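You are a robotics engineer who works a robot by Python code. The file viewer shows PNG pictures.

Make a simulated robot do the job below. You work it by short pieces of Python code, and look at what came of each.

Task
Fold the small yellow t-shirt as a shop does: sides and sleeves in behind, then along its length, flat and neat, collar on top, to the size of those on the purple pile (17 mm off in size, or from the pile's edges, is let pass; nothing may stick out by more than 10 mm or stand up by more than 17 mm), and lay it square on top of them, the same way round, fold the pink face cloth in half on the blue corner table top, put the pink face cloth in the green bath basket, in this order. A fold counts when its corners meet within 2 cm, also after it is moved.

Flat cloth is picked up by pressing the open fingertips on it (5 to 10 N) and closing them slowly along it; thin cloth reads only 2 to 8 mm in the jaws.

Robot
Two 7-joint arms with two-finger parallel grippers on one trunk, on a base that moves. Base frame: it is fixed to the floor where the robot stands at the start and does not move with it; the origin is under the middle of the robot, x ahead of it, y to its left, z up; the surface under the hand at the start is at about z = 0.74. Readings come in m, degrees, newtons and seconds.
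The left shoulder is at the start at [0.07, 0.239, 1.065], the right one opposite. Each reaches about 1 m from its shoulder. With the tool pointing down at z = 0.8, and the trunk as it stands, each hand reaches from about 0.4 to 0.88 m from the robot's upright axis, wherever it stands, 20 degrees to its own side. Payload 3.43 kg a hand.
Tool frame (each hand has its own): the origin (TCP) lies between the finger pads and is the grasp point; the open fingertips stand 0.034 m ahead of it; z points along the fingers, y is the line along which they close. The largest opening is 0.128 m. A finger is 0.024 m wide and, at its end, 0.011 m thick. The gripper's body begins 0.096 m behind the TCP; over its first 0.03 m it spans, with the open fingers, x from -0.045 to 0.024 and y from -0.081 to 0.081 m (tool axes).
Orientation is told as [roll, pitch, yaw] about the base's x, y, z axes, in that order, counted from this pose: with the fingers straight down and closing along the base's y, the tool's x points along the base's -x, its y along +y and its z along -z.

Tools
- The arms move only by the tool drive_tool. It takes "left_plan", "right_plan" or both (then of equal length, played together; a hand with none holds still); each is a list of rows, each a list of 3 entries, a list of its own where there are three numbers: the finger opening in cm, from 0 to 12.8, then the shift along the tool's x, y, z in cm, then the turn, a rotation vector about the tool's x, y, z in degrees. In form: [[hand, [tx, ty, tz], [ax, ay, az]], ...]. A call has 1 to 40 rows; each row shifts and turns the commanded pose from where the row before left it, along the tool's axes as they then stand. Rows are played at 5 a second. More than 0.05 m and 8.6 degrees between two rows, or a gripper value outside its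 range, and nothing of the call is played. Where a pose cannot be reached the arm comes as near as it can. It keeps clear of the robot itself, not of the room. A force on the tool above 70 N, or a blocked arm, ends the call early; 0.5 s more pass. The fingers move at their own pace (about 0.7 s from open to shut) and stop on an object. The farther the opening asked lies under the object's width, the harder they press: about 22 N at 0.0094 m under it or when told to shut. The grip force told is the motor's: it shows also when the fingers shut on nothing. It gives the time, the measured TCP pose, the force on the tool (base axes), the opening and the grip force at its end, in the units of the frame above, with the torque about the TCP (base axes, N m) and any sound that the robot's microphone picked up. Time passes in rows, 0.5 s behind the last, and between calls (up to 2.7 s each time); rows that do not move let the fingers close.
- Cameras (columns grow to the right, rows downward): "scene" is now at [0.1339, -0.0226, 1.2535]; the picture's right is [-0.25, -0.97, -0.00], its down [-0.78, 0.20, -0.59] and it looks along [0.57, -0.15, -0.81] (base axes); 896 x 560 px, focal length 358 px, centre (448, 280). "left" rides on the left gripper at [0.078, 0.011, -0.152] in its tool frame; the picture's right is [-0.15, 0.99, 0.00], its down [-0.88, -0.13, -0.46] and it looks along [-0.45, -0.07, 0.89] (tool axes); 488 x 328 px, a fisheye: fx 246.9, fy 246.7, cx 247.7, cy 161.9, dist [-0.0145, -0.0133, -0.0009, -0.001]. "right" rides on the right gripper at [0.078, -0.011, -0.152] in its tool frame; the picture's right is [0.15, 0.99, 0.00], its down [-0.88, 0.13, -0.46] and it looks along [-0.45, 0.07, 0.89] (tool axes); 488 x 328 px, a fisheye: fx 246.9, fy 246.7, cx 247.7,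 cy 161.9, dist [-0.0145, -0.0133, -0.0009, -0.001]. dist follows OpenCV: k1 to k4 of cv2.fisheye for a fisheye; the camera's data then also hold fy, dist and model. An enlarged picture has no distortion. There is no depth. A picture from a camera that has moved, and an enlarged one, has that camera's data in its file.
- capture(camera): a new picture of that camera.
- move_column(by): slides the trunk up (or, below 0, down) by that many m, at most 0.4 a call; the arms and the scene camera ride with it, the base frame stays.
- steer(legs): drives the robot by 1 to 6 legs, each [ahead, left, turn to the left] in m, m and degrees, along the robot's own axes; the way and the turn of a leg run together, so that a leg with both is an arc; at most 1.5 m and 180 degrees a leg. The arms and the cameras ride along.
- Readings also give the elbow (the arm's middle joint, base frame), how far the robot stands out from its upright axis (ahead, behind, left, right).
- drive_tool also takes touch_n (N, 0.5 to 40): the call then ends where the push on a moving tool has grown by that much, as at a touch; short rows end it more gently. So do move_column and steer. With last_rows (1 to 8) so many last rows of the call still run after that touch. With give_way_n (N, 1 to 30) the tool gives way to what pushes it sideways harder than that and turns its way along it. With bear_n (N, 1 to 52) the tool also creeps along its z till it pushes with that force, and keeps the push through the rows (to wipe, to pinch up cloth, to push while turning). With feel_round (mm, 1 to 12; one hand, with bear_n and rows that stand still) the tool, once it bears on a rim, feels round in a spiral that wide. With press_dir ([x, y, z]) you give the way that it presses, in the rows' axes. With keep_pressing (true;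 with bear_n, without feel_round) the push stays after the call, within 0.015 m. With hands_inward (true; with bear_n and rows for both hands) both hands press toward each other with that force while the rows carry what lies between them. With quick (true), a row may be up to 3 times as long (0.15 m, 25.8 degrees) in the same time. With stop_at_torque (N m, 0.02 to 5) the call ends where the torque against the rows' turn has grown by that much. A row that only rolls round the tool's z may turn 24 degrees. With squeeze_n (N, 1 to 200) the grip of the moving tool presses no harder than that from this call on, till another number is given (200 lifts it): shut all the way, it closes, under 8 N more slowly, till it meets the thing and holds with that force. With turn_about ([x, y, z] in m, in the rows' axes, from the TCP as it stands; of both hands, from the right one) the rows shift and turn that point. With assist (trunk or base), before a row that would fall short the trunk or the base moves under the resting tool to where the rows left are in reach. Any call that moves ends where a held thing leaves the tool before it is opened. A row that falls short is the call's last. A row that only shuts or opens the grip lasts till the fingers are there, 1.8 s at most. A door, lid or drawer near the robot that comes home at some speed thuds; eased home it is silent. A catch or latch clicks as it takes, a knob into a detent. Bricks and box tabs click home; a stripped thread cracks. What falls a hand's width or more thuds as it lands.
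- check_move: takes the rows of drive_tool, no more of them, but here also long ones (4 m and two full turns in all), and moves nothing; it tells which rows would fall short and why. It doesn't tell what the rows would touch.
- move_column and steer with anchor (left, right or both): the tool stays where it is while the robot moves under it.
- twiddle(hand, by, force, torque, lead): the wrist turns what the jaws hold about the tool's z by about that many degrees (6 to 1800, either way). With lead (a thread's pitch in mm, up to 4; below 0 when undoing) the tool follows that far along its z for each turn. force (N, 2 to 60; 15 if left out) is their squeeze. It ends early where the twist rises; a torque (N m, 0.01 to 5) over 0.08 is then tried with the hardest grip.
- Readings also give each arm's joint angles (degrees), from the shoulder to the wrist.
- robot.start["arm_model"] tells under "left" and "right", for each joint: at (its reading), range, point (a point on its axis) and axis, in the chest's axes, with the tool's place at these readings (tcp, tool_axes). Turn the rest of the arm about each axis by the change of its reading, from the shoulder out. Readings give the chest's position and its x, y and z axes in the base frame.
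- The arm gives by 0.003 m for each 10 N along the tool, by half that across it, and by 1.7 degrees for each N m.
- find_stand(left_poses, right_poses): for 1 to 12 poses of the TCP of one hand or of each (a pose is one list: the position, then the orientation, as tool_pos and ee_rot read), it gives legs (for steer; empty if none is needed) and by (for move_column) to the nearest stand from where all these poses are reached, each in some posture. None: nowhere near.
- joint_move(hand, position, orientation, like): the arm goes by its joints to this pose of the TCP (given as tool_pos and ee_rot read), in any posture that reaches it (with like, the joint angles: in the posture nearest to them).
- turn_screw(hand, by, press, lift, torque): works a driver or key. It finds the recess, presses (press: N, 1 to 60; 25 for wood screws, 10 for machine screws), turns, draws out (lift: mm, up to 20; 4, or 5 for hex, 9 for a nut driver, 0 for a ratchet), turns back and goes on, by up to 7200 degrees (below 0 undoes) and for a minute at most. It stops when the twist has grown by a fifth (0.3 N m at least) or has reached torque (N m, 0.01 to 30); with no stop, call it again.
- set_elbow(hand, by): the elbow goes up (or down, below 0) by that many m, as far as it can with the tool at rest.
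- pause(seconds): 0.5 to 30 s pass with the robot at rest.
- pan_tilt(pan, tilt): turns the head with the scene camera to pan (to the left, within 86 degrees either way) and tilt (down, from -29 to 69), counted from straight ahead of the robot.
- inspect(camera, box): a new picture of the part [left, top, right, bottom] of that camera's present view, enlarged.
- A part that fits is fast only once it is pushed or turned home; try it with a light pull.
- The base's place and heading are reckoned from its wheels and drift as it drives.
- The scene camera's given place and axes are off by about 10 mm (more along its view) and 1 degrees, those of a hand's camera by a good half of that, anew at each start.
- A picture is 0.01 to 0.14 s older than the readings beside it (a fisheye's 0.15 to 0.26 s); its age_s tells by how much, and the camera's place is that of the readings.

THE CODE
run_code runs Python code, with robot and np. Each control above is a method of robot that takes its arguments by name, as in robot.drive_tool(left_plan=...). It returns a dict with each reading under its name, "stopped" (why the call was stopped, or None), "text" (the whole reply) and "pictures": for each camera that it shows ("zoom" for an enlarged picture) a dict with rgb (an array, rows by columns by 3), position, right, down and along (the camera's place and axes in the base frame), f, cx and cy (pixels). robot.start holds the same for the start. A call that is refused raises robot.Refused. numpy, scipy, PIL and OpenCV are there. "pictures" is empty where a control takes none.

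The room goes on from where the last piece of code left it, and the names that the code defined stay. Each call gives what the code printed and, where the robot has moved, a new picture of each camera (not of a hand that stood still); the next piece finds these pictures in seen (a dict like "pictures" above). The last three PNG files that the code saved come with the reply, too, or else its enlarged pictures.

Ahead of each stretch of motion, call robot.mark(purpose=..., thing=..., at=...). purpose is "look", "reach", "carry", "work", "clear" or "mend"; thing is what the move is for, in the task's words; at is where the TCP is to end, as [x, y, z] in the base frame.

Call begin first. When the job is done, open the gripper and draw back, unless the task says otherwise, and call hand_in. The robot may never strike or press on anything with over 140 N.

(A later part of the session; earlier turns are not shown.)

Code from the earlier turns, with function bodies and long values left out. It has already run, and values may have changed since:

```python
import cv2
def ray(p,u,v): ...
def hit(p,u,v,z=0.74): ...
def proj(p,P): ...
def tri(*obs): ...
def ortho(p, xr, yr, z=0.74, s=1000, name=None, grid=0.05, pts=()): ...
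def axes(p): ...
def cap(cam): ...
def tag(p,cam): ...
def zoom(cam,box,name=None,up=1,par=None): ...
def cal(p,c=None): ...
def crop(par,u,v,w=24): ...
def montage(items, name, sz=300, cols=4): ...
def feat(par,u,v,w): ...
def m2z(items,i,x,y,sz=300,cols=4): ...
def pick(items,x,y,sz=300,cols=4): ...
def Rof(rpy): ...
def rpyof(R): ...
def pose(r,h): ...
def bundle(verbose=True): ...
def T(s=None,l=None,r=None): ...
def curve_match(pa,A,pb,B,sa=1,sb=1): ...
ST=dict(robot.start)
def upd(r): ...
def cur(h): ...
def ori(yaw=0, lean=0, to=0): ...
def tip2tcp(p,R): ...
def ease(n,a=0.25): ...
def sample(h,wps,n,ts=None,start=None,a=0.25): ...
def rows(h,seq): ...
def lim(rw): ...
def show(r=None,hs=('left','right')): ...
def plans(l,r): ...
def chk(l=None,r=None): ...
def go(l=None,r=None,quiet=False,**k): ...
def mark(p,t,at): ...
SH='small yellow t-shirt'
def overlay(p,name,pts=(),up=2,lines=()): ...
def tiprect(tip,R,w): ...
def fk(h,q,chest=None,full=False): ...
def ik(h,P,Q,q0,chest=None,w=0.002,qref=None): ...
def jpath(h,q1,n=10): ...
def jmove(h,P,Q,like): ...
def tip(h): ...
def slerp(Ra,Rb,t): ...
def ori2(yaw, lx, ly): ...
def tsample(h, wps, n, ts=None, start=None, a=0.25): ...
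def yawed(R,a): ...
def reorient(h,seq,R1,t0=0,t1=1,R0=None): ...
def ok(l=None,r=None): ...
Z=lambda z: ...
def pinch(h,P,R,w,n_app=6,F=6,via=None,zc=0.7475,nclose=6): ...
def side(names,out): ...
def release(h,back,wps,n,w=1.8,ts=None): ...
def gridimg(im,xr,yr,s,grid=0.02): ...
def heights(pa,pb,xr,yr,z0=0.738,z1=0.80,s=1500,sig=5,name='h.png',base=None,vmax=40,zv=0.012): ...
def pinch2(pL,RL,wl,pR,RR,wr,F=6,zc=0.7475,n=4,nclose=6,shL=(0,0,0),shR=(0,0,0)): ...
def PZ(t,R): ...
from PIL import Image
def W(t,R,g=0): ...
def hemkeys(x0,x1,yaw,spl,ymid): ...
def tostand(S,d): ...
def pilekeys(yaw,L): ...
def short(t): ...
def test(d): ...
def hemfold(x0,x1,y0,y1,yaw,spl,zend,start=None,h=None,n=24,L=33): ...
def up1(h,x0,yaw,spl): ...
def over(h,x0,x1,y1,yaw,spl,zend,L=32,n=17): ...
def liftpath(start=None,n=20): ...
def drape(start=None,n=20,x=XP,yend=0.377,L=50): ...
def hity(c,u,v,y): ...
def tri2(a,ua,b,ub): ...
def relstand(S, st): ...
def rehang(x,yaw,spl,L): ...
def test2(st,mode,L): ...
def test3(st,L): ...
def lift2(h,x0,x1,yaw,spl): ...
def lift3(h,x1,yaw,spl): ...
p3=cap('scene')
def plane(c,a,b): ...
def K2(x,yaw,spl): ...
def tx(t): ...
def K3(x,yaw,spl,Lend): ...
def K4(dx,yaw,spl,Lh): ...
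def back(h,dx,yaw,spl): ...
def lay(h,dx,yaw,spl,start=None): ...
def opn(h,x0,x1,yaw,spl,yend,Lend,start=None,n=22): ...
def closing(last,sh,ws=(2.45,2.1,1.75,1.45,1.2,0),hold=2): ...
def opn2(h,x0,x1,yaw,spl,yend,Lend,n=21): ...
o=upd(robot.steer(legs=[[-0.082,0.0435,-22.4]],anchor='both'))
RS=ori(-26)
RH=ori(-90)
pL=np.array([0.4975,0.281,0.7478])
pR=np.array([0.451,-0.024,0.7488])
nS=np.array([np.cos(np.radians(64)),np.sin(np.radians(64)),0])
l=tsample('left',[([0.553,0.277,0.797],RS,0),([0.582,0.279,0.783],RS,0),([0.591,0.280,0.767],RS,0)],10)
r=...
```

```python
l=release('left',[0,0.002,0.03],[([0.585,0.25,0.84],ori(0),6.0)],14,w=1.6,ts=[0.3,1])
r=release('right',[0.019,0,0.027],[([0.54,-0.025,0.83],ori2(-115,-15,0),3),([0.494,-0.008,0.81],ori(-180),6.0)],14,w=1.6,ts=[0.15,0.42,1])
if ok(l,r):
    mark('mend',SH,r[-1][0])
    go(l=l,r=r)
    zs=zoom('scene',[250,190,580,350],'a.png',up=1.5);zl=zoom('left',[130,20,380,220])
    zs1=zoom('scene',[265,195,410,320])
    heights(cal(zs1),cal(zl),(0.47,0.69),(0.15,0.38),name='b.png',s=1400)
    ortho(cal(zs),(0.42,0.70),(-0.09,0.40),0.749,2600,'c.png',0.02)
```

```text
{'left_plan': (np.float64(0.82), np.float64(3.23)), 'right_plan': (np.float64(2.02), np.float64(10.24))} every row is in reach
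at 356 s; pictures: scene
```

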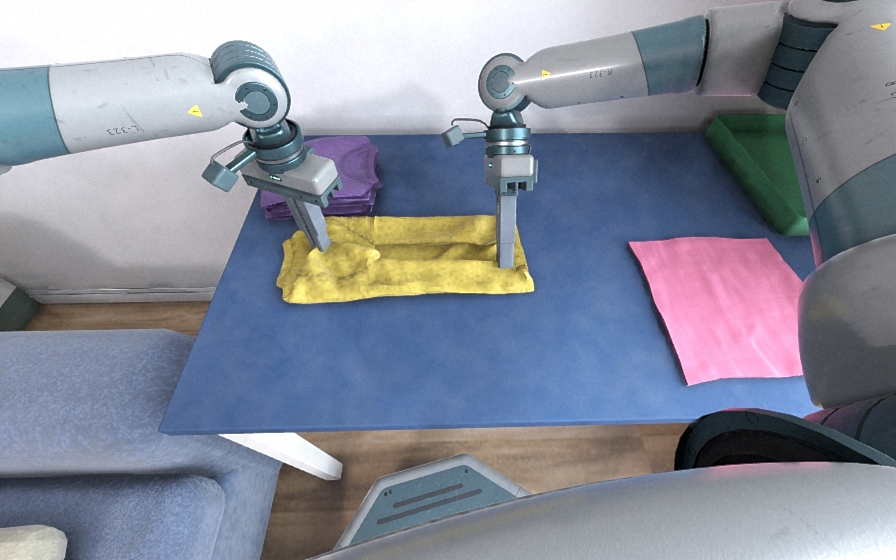

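```python
l=release('left',[0,0.002,0.03],[([0.585,0.25,0.84],ori(0),6.0)],18,w=1.6,ts=[0.3,1])
r=release('right',[0.019,0,0.027],[([0.54,-0.025,0.82],ori2(-115,-15,0),3),([0.494,-0.008,0.80],ori(-180),6.0)],18,w=1.6,ts=[0.13,0.42,1])
if ok(l,r):
    mark('mend',SH,r[-1][0])
    go(l=l,r=r)
    zs=zoom('scene',[250,190,580,350],'a.png',up=1.5);zl=zoom('left',[130,20,380,220])
    zs1=zoom('scene',[265,195,410,320])
    heights(cal(zs1),cal(zl),(0.47,0.69),(0.15,0.38),name='b.png',s=1400)
    ortho(cal(zs),(0.42,0.70),(-0.09,0.40),0.749,2600,'c.png',0.02)
```

```text
{'left_plan': (np.float64(0.64), np.float64(2.51)), 'right_plan': (np.float64(1.28), np.float64(7.78))} every row is in reach
left [0.5851, 0.2503, 0.8739] [0.2, 0.2, -0.3] w 0.0605 g 0.1 F [-0.7, -0.2, 0.1] q [96.8, 23.8, -91.9, 104.5, -83.9, 89.4, -109.6]
right [0.494, -0.008, 0.8346] [-0.1, 0.0, -179.9] w 0.0587 g 0.0 F [0.2, 0.1, 0.3] q [115.8, 40.0, -120.8, 135.5, -85.5, 66.8, 99.0]
t 360.5 chest [0.0435, 0.0994, 1.0665]
at 360 s; pictures: scene, right, left, a.png, b.png, c.png
```

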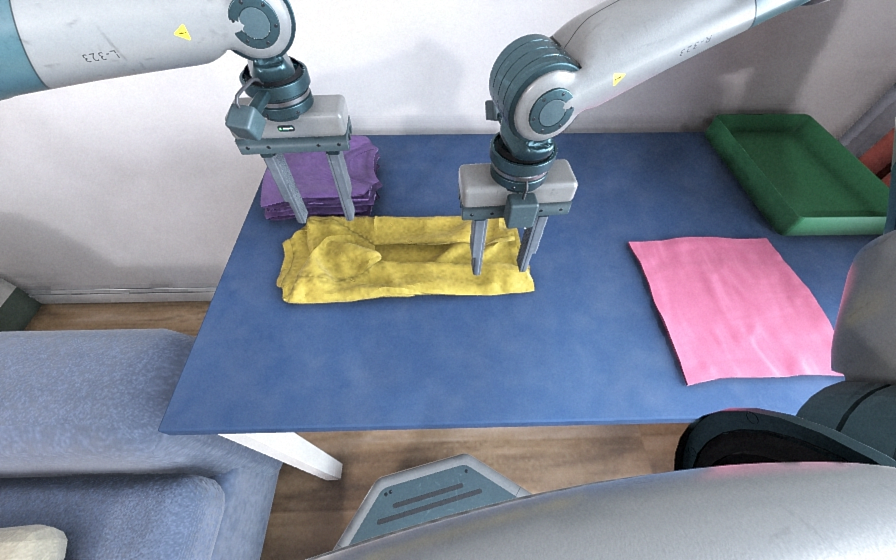

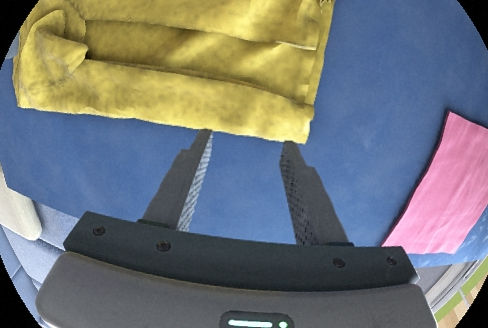

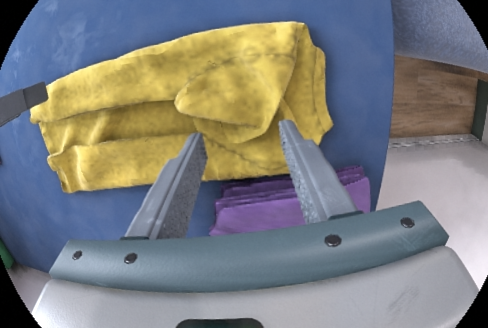

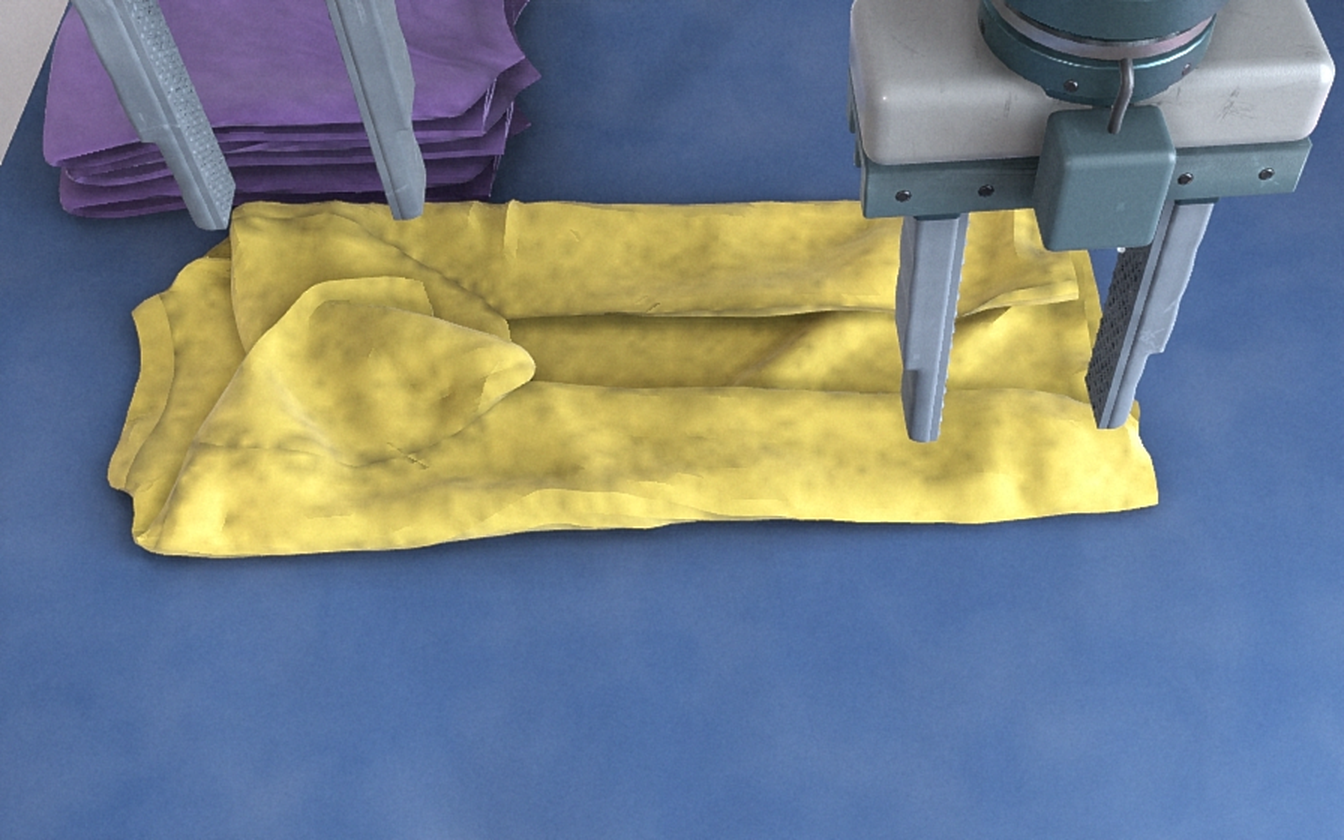

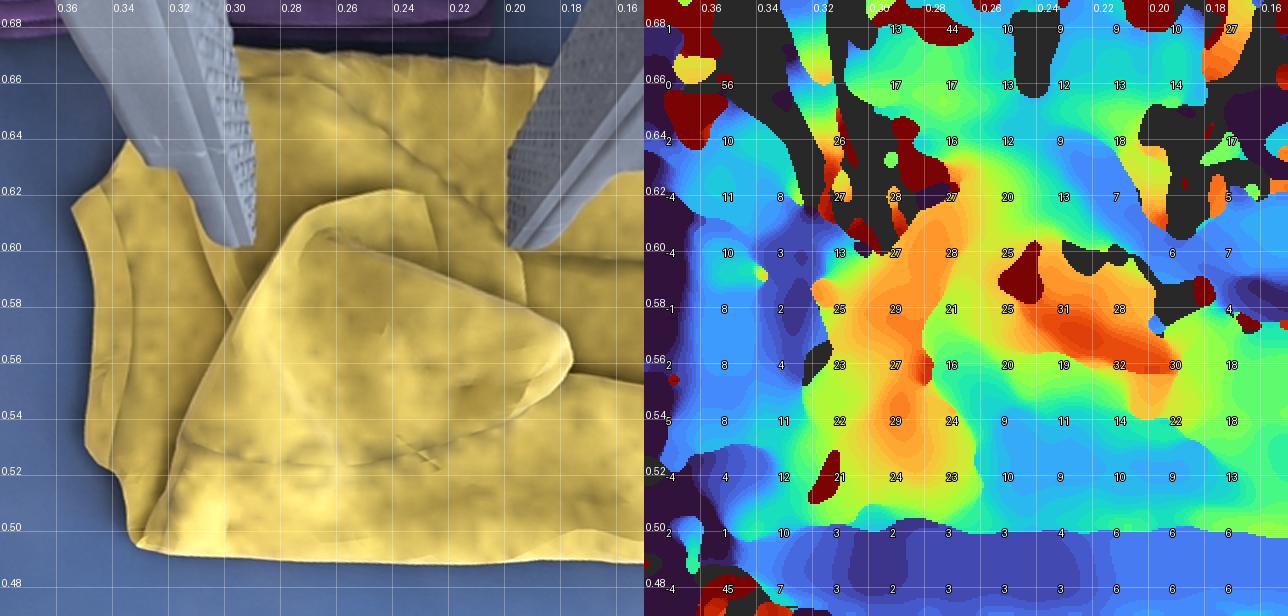

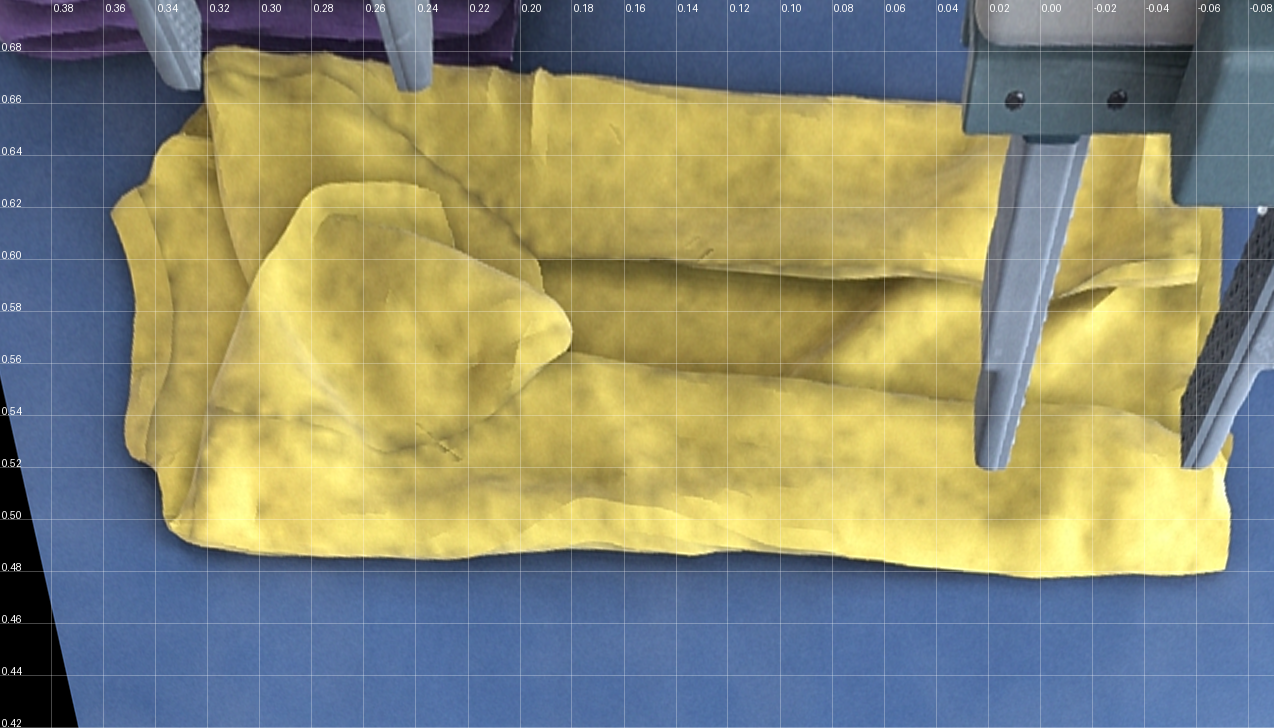

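```python
RA=ori(0);RB=ori(-180)
r1=tsample('right',[([0.490,-0.010,0.77],RB,6.0),([0.490,-0.010,0.7445],RB,6.0)],6);r1+=[r1[-1]]*2
r2=tsample('right',[([0.491,-0.004,0.778],RB,6.0),([0.496,0.115,0.782],RB,6.0),([0.497,0.125,0.765],RB,6.0),([0.497,0.125,0.7445],RB,6.0)],10,ts=[0.22,0.66,0.82,1],start=r1[-1]);r2+=[r2[-1]]*2
l1=tsample('left',[([0.572,0.25,0.78],RA,6.0),([0.572,0.25,0.749],RA,6.0)],6);l1+=[l1[-1]]*2
l2=tsample('left',[([0.570,0.255,0.79],RA,6.0),([0.512,0.325,0.825],RA,4.5)],12,start=l1[-1])
l=l1+l2;r=r1+r2
if ok(l,r):
    mark('mend',SH,r[-1][0])
    go(l=l,r=r)
    zs=zoom('scene',[250,190,580,350],'a.png',up=1.5)
```

```text
{'left_plan': (np.float64(1.88), np.float64(0.13)), 'right_plan': (np.float64(4.44), np.float64(0.05))} every row is in reach
left [0.5121, 0.3249, 0.8583] [0.0, -0.1, 0.1] w 0.0445 g 0.0 F [-0.5, -0.1, 0.1] q [96.7, 37.1, -93.6, 120.8, -85.5, 87.7, -106.2]
right [0.4964, 0.1258, 0.7792] [-0.1, -0.1, -180.0] w 0.0587 g 0.1 F [-0.3, 0.2, 1.3] q [106.4, 19.4, -118.0, 123.5, -89.0, 62.8, 109.9]
t 365.0 chest [0.0433, 0.1005, 1.0672]
at 365 s; pictures: scene, right, left, a.png
```

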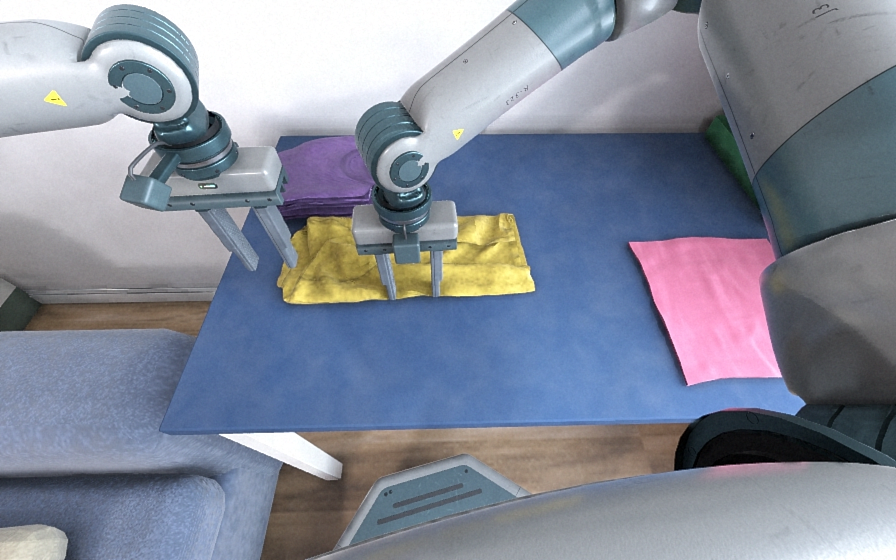

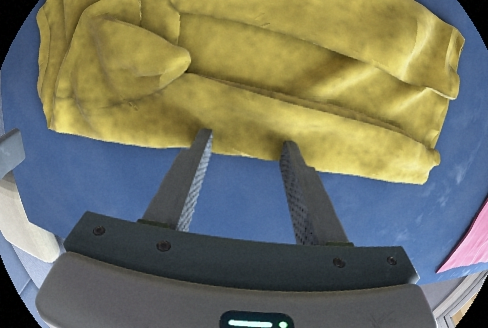

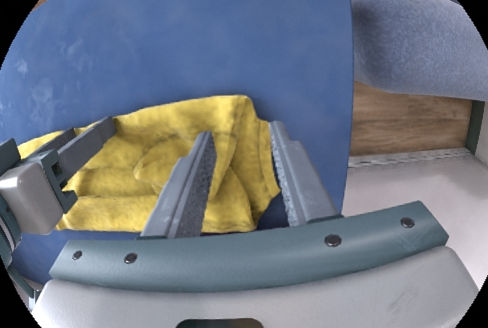

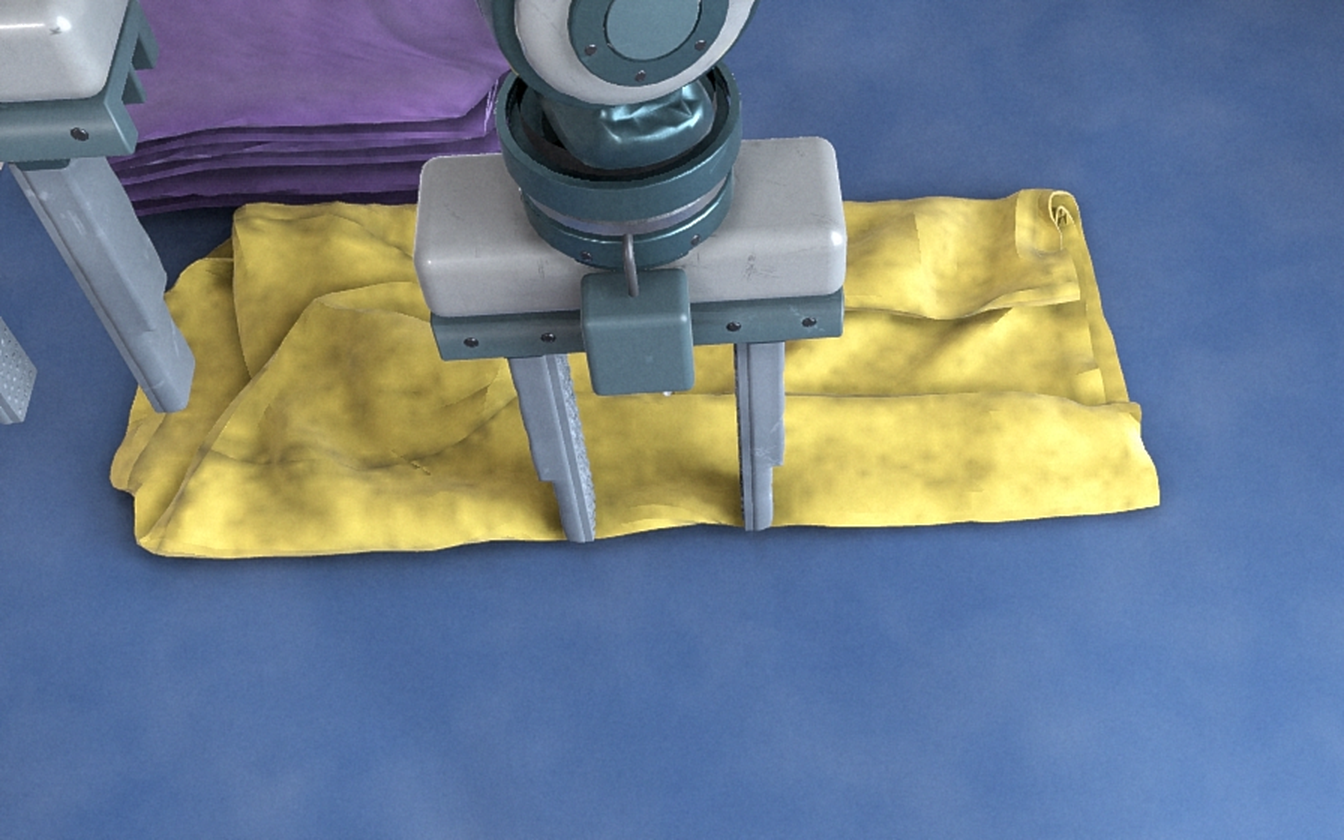

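```python
c3=cal(p3)
for uv in ((192,218),(260,241),(328,263)): print('skirting foot',np.round(hit(c3,*uv,0.0),3))
def K5(dx,yaw,Lend,Lh=0):
    P=[(0.578,0.315,0.83,0),(0.578,0.315,0.745,0),(0.58,0.25,0.90,0),(0.60,0.17,1.03,Lh),(0.70,0.15,1.065,Lh),(0.79,0.16,1.065,Lh),(0.777,0.33,1.085,0),(0.776,0.41,1.06,0),(0.776,0.41,0.96,0),(0.776,0.32,0.915,Lend*0.5),(0.776,0.235,0.825,Lend),(0.776,0.215,0.86,Lend)]
    return [W([x+dx,y,z],ori2(yaw,0,a)) for x,y,z,a in P]
for st in [(0.132,0.089,32,0),(0.135,0.10,27,0),(0.13,0.11,24,0),(0.135,0.10,27,0.08),(0.13,0.11,24,0.08),(0.13,0.11,20,0.08)]:
    for Le in (25,35):
        print(st,Le,tx(robot.check_move(**plans(relstand(K5(-0.0715,0,Le),st),relstand(K5(0.0715,-180,Le),st)))['text']))
```

```text
skirting foot [1.052 1.666 0.   ]
skirting foot [1.026 1.274 0.   ]
skirting foot [1.008 0.919 0.   ]
(0.132, 0.089, 32, 0) 25 every row is in reach
(0.132, 0.089, 32, 0) 35 left hand would fall short: row 11, 12 (row 11: joint 2, 6 at its end (1 is at the shoulder); short by 0.011 m and 1.0 degrees
(0.135, 0.1, 27, 0) 25 right hand would fall short: row 8 (row 8: the arm is stretched; short by 0.021 m and 0.0 degrees
(0.135, 0.1, 27, 0) 35 right hand would fall short: row 8 (row 8: the arm is stretched; short by 0.021 m and 0.0 degrees
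(0.13, 0.11, 24, 0) 25 right hand would fall short: row 8, 9 (row 8: the arm is stretched; short by 0.041 m and 0.0 degrees
(0.13, 0.11, 24, 0) 35 right hand would fall short: row 8, 9 (row 8: the arm is stretched; short by 0.041 m and 0.0 degrees
(0.135, 0.1, 27, 0.08) 25 every row is in reach
(0.135, 0.1, 27, 0.08) 35 every row is in reach
(0.13, 0.11, 24, 0.08) 25 every row is in reach
(0.13, 0.11, 24, 0.08) 35 every row is in reach
(0.13, 0.11, 20, 0.08) 25 right hand would fall short: row 8, 9 (row 8: the arm is stretched; short by 0.026 m and 0.0 degrees
(0.13, 0.11, 20, 0.08) 35 right hand would fall short: row 8, 9 (row 8: the arm is stretched; short by 0.026 m and 0.0 degrees
at 365 s; pictures: scene
```

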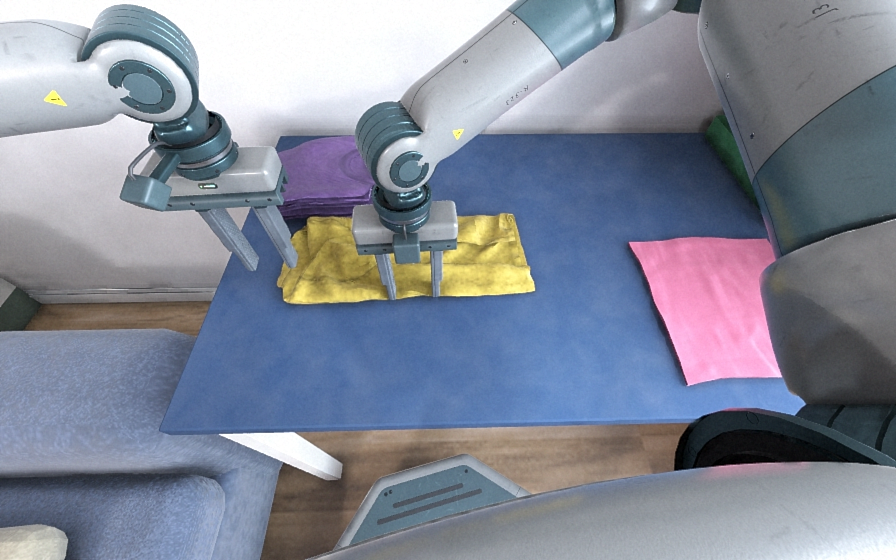

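```python
r=tsample('right',[([0.505,0.128,0.785],RB,6.0),([0.62,0.19,0.825],RB,5.0),([0.65,0.318,0.828],RB,4.5)],11)
if ok(None,r):
    mark('reach',SH,r[-1][0])
    go(r=r)
    x0,y0,h0=ST['robot x, y, heading'];tx_,ty_,th_=0.135,0.092,31.5
    hm=np.radians((h0+th_)/2);d=np.array([tx_-x0,ty_-y0])
    leg=[float(d@[np.cos(hm),np.sin(hm)]),float(d@[-np.sin(hm),np.cos(hm)]),th_-h0];print(leg)
    o=upd(robot.steer(legs=[leg],anchor='both'));show();print(o['stopped'],o['robot x, y, heading'])
    zl=zoom('left',[150,70,330,240]);zr=zoom('right',[165,80,345,245]);zs=zoom('scene',[355,215,500,335],'c.png',up=1.5)
    ims=[]
    for z_ in (zl,zr,zs):
        ortho(cal(z_),(0.47,0.69),(0.26,0.38),0.752,4000,'a.png',0.01);ims.append(np.array(Image.open('a.png')))
    Image.fromarray(np.hstack(ims)).save('a.png')
    Image.fromarray(np.hstack([cv2.resize(zl['rgb'],(720,720)),cv2.resize(zr['rgb'],(720,720))])).save('b.png')
```

```text
{'right_plan': (np.float64(4.19), np.float64(0.08))} every row is in reach
right [0.6508, 0.3177, 0.8612] [0.1, -0.2, -179.9] w 0.0457 g 0.0 F [-0.5, 0.0, -0.9] q [104.5, -3.0, -108.8, 70.0, -69.2, 77.3, 78.0]
t 368.6 chest [0.0437, 0.1013, 1.0662]
[0.08614327996596267, -0.041637426874217086, 21.6]
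left [0.5095, 0.3268, 0.8588] [0.0, 0.0, 0.6] w 0.0445 g 0.1 F [-0.4, -0.4, 0.5] q [96.2, 17.6, -91.9, 121.2, -85.2, 86.9, -107.7]
right [0.6482, 0.3198, 0.8612] [0.0, 0.0, -179.6] w 0.0457 g 0.0 F [-0.7, 0.5, -0.6] q [112.8, 22.7, -115.7, 107.2, -73.9, 69.0, 108.1]
t 372.4 chest [0.1368, 0.0931, 1.0674]
None [0.1338, 0.0892, 31.8]
at 372 s; pictures: scene, right, c.png, a.png, b.png
```

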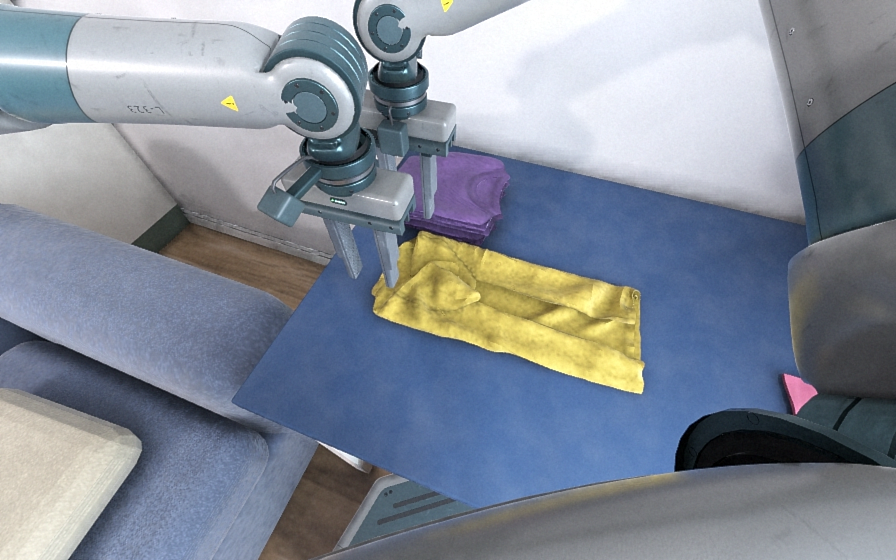

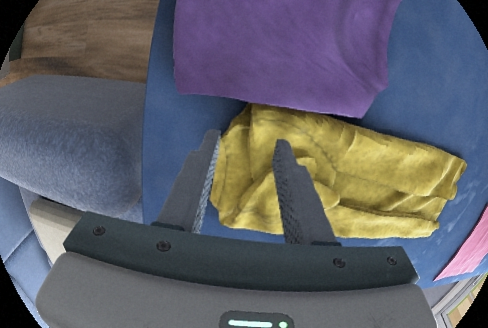

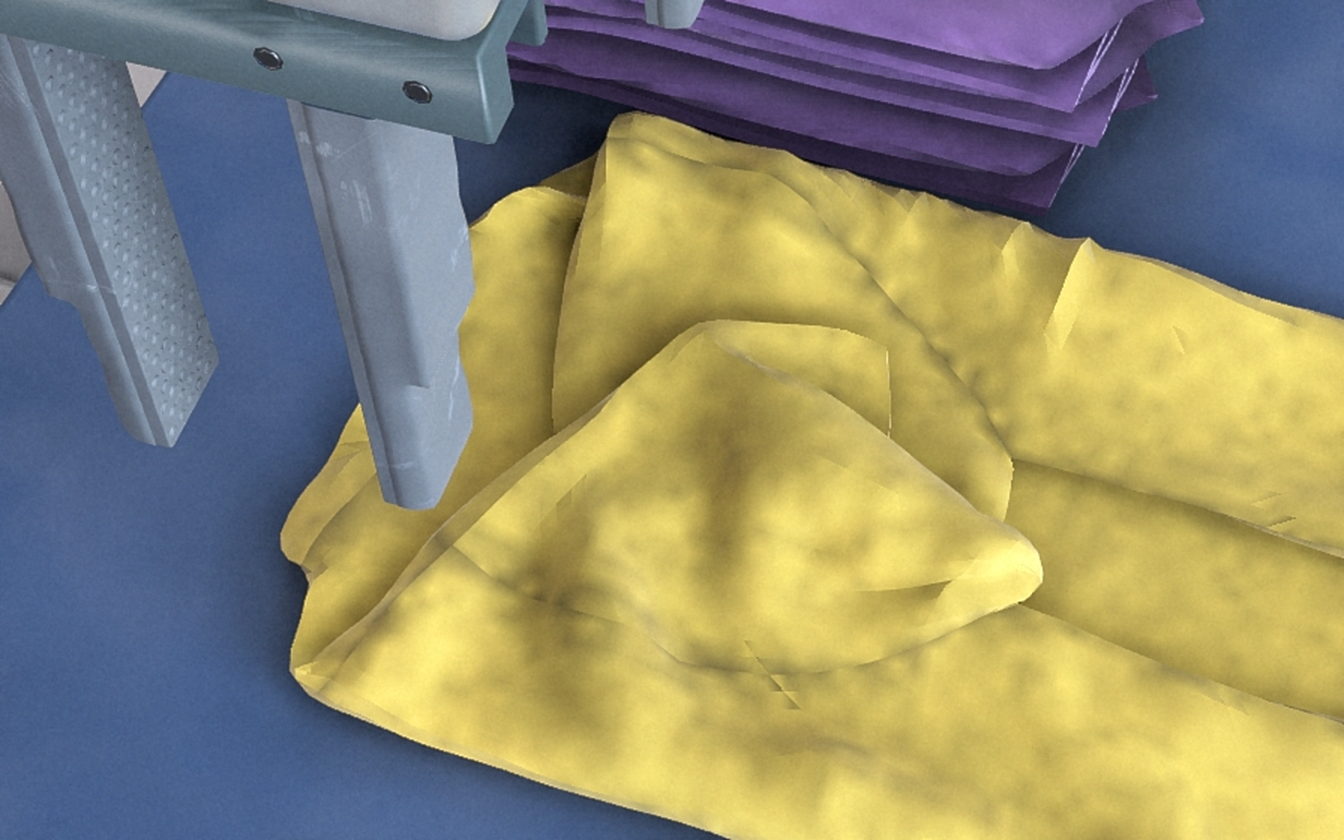

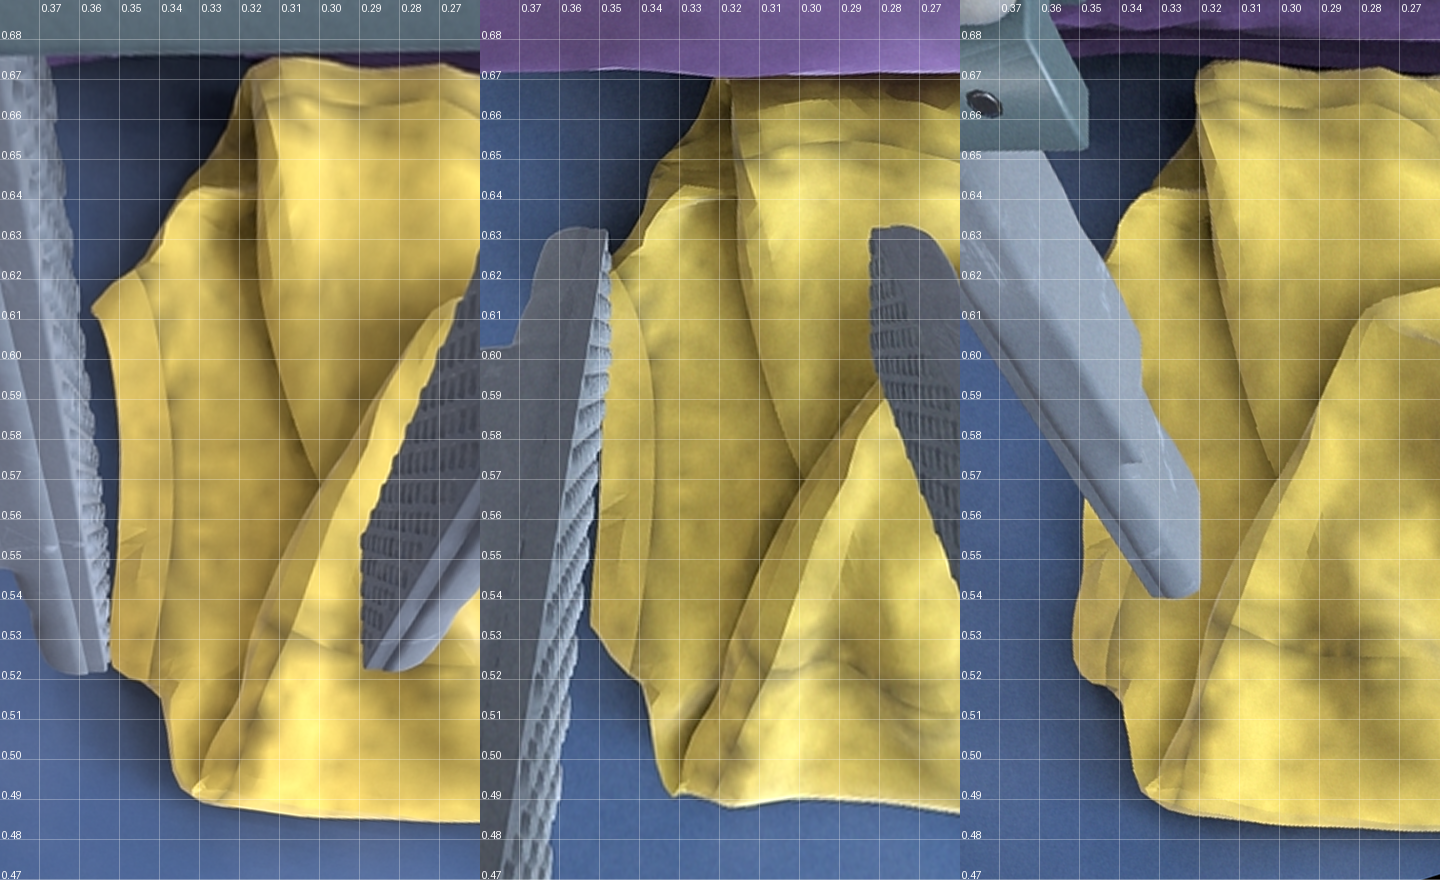

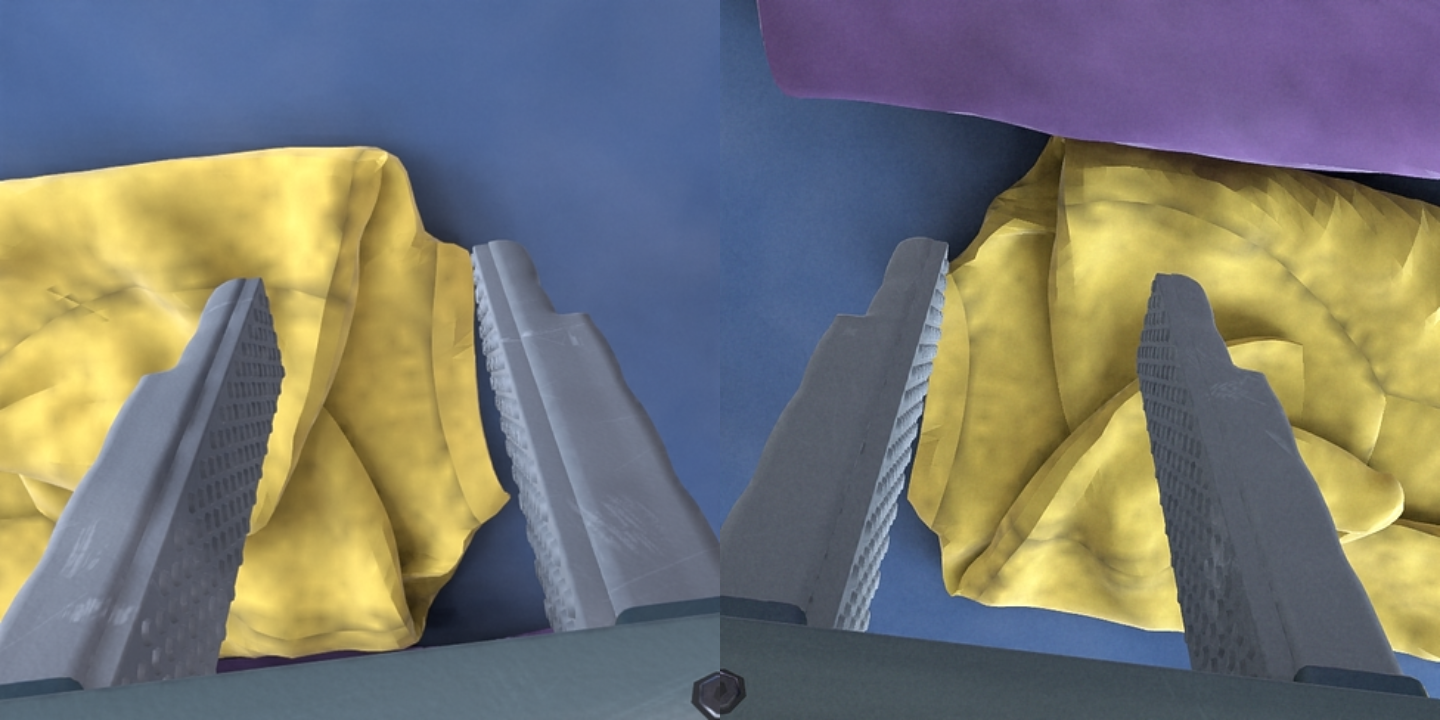

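```python
RN=ori2(0,0,-3);wL=4.1
pR=np.array([0.624,0.3045,0.7485])
r=tsample('right',[(pR+Z(0.025),RB,2.8),(pR,RB,2.8)],7);r=r+closing(r[-1],[0,-0.004,0])
l=tsample('left',[([0.505,0.3235,0.775],RN,wL),([0.505,0.3235,0.7445],RN,wL)],9);l=l+[l[-1]]*(len(r)-len(l))
if ok(l,r):
    mark('work',SH,r[-1][0])
    go(l=l,r=r)
    if ST['right_gripper_width']>0.0012:
        t=tip('right')
        r=tsample('right',[(t+[-0.008,0.001,0.024],RB,0),(t+[-0.022,0.003,0.026],RB,0),(t+[-0.028,0.004,0.013],RB,0)],7)
        go(r=r)
    zr=zoom('right',[165,60,345,225],'a.png',up=1.6);zs=zoom('scene',[355,205,520,345],'b.png',up=1.5)
    ortho(cal(zr),(0.57,0.69),(0.18,0.38),0.752,5000,'c.png',0.01)
```

```text
{'left_plan': (np.float64(1.09), np.float64(0.67)), 'right_plan': (np.float64(1.54), np.float64(0.1))} every row is in reach
left [0.5048, 0.3253, 0.7786] [-3.1, -0.1, 0.1] w 0.0415 g 0.1 F [-0.8, -0.5, 1.6] q [87.9, 19.1, -96.4, 121.7, -94.8, 82.1, -108.8]
right [0.6237, 0.3014, 0.7821] [0.1, 0.0, 179.9] w 0.003 g 3.4 F [-0.3, 0.2, 0.5] q [106.8, 22.3, -119.8, 112.8, -83.8, 63.1, 116.7]
t 382.1 chest [0.1367, 0.0932, 1.0674]
right [0.5954, 0.3057, 0.7952] [0.1, 0.1, 179.9] w 0.003 g 3.8 F [-0.1, -0.4, 0.2] q [108.6, 20.3, -119.0, 115.7, -83.0, 63.0, 121.1]
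t 384.2 chest [0.1367, 0.0933, 1.0668]
at 384 s; pictures: scene, right, left, a.png, b.png, c.png
```

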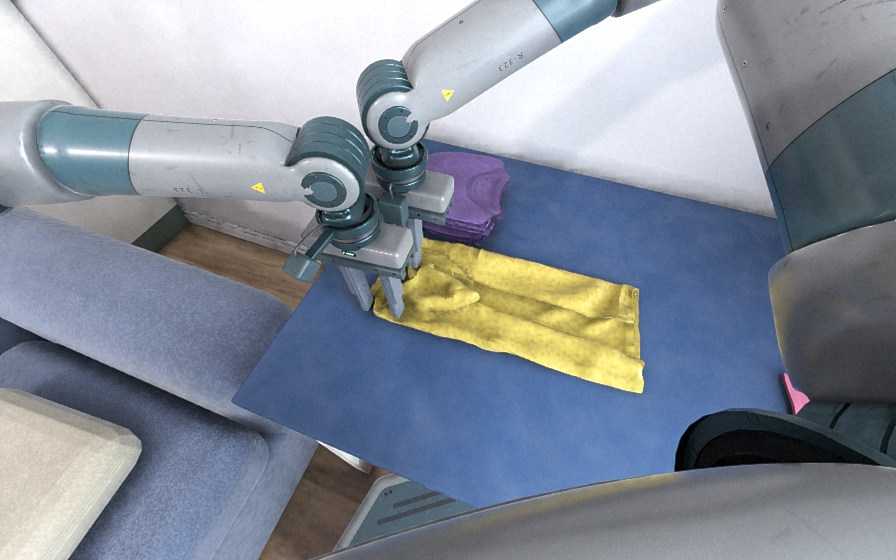

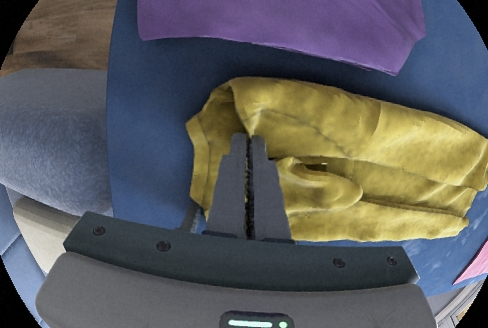

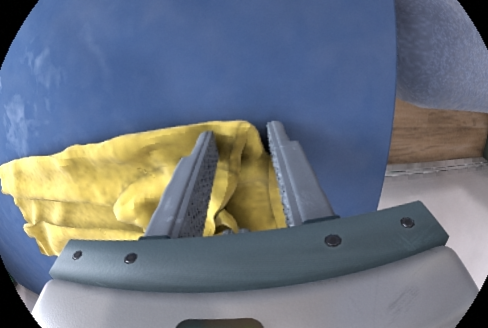

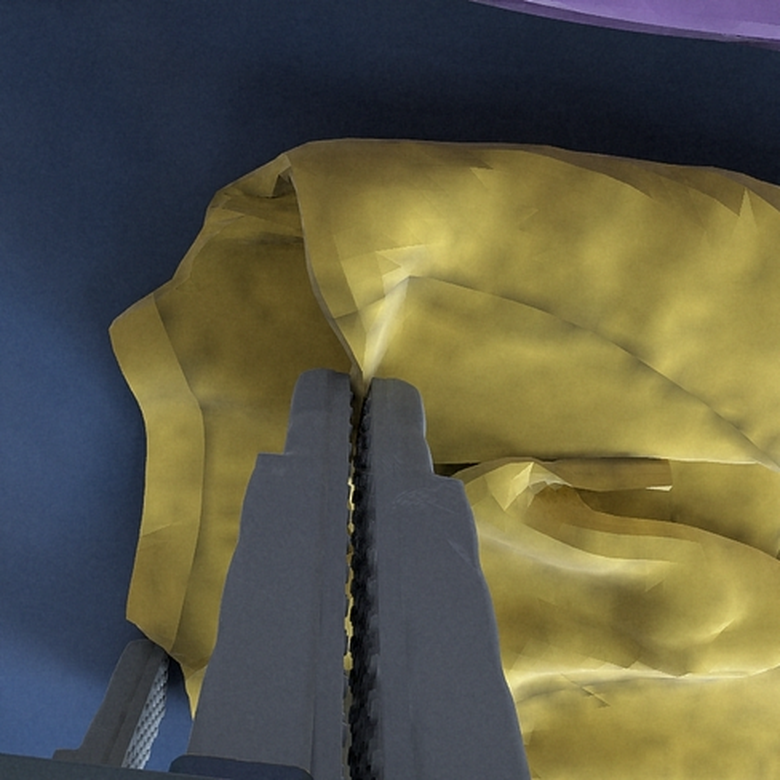

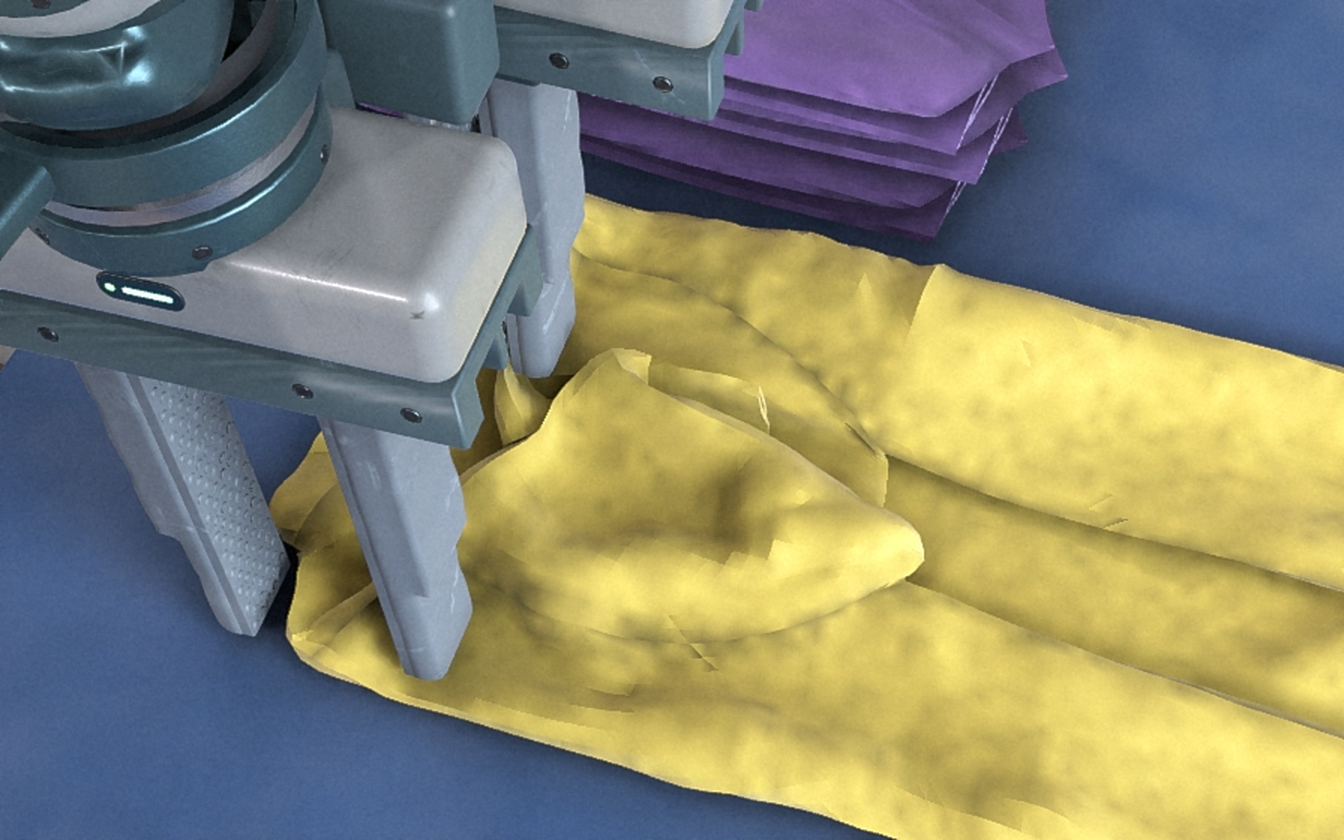

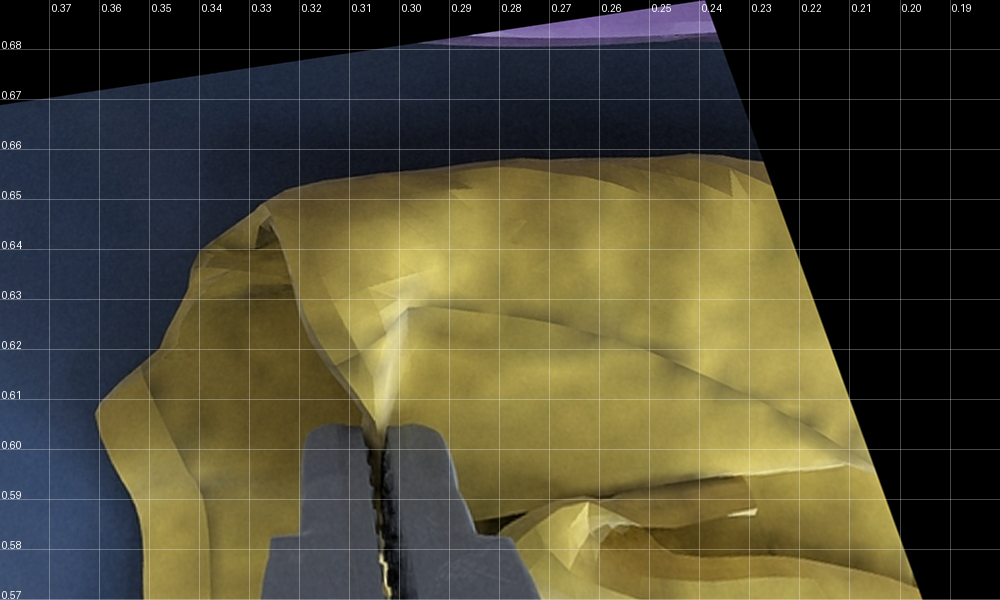

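```python
RF=ori2(-180,0,-3);wR=4.7
r=release('right',[0.003,0,0.026],[([0.634,0.3265,0.79],RF,wR),([0.635,0.3265,0.775],RF,wR)],7,w=1.6)
if ok(None,r):
    mark('reach',SH,[0.635,0.3265,0.779])
    go(r=r)
    zr=zoom('right',[165,60,345,225]);overlay(zr,'a.png',up=1.7,lines=tiprect(np.array([0.635,0.3265,0.746]),RF,wR/100))
    ortho(cal(zr),(0.57,0.69),(0.18,0.38),0.752,5000,'c.png',0.01);zs=zoom('scene',[355,205,520,345],'b.png',up=1.3)
```

```text
{'right_plan': (np.float64(1.9), np.float64(1.0))} every row is in reach
right [0.6347, 0.3285, 0.8092] [3.0, 0.0, -179.9] w 0.047 g 0.1 F [-0.3, 0.0, -0.2] q [108.7, 18.5, -118.3, 105.6, -76.5, 67.4, 111.1]
t 386.8 chest [0.1367, 0.0934, 1.0667]
at 387 s; pictures: scene, right, a.png, c.png, b.png
```

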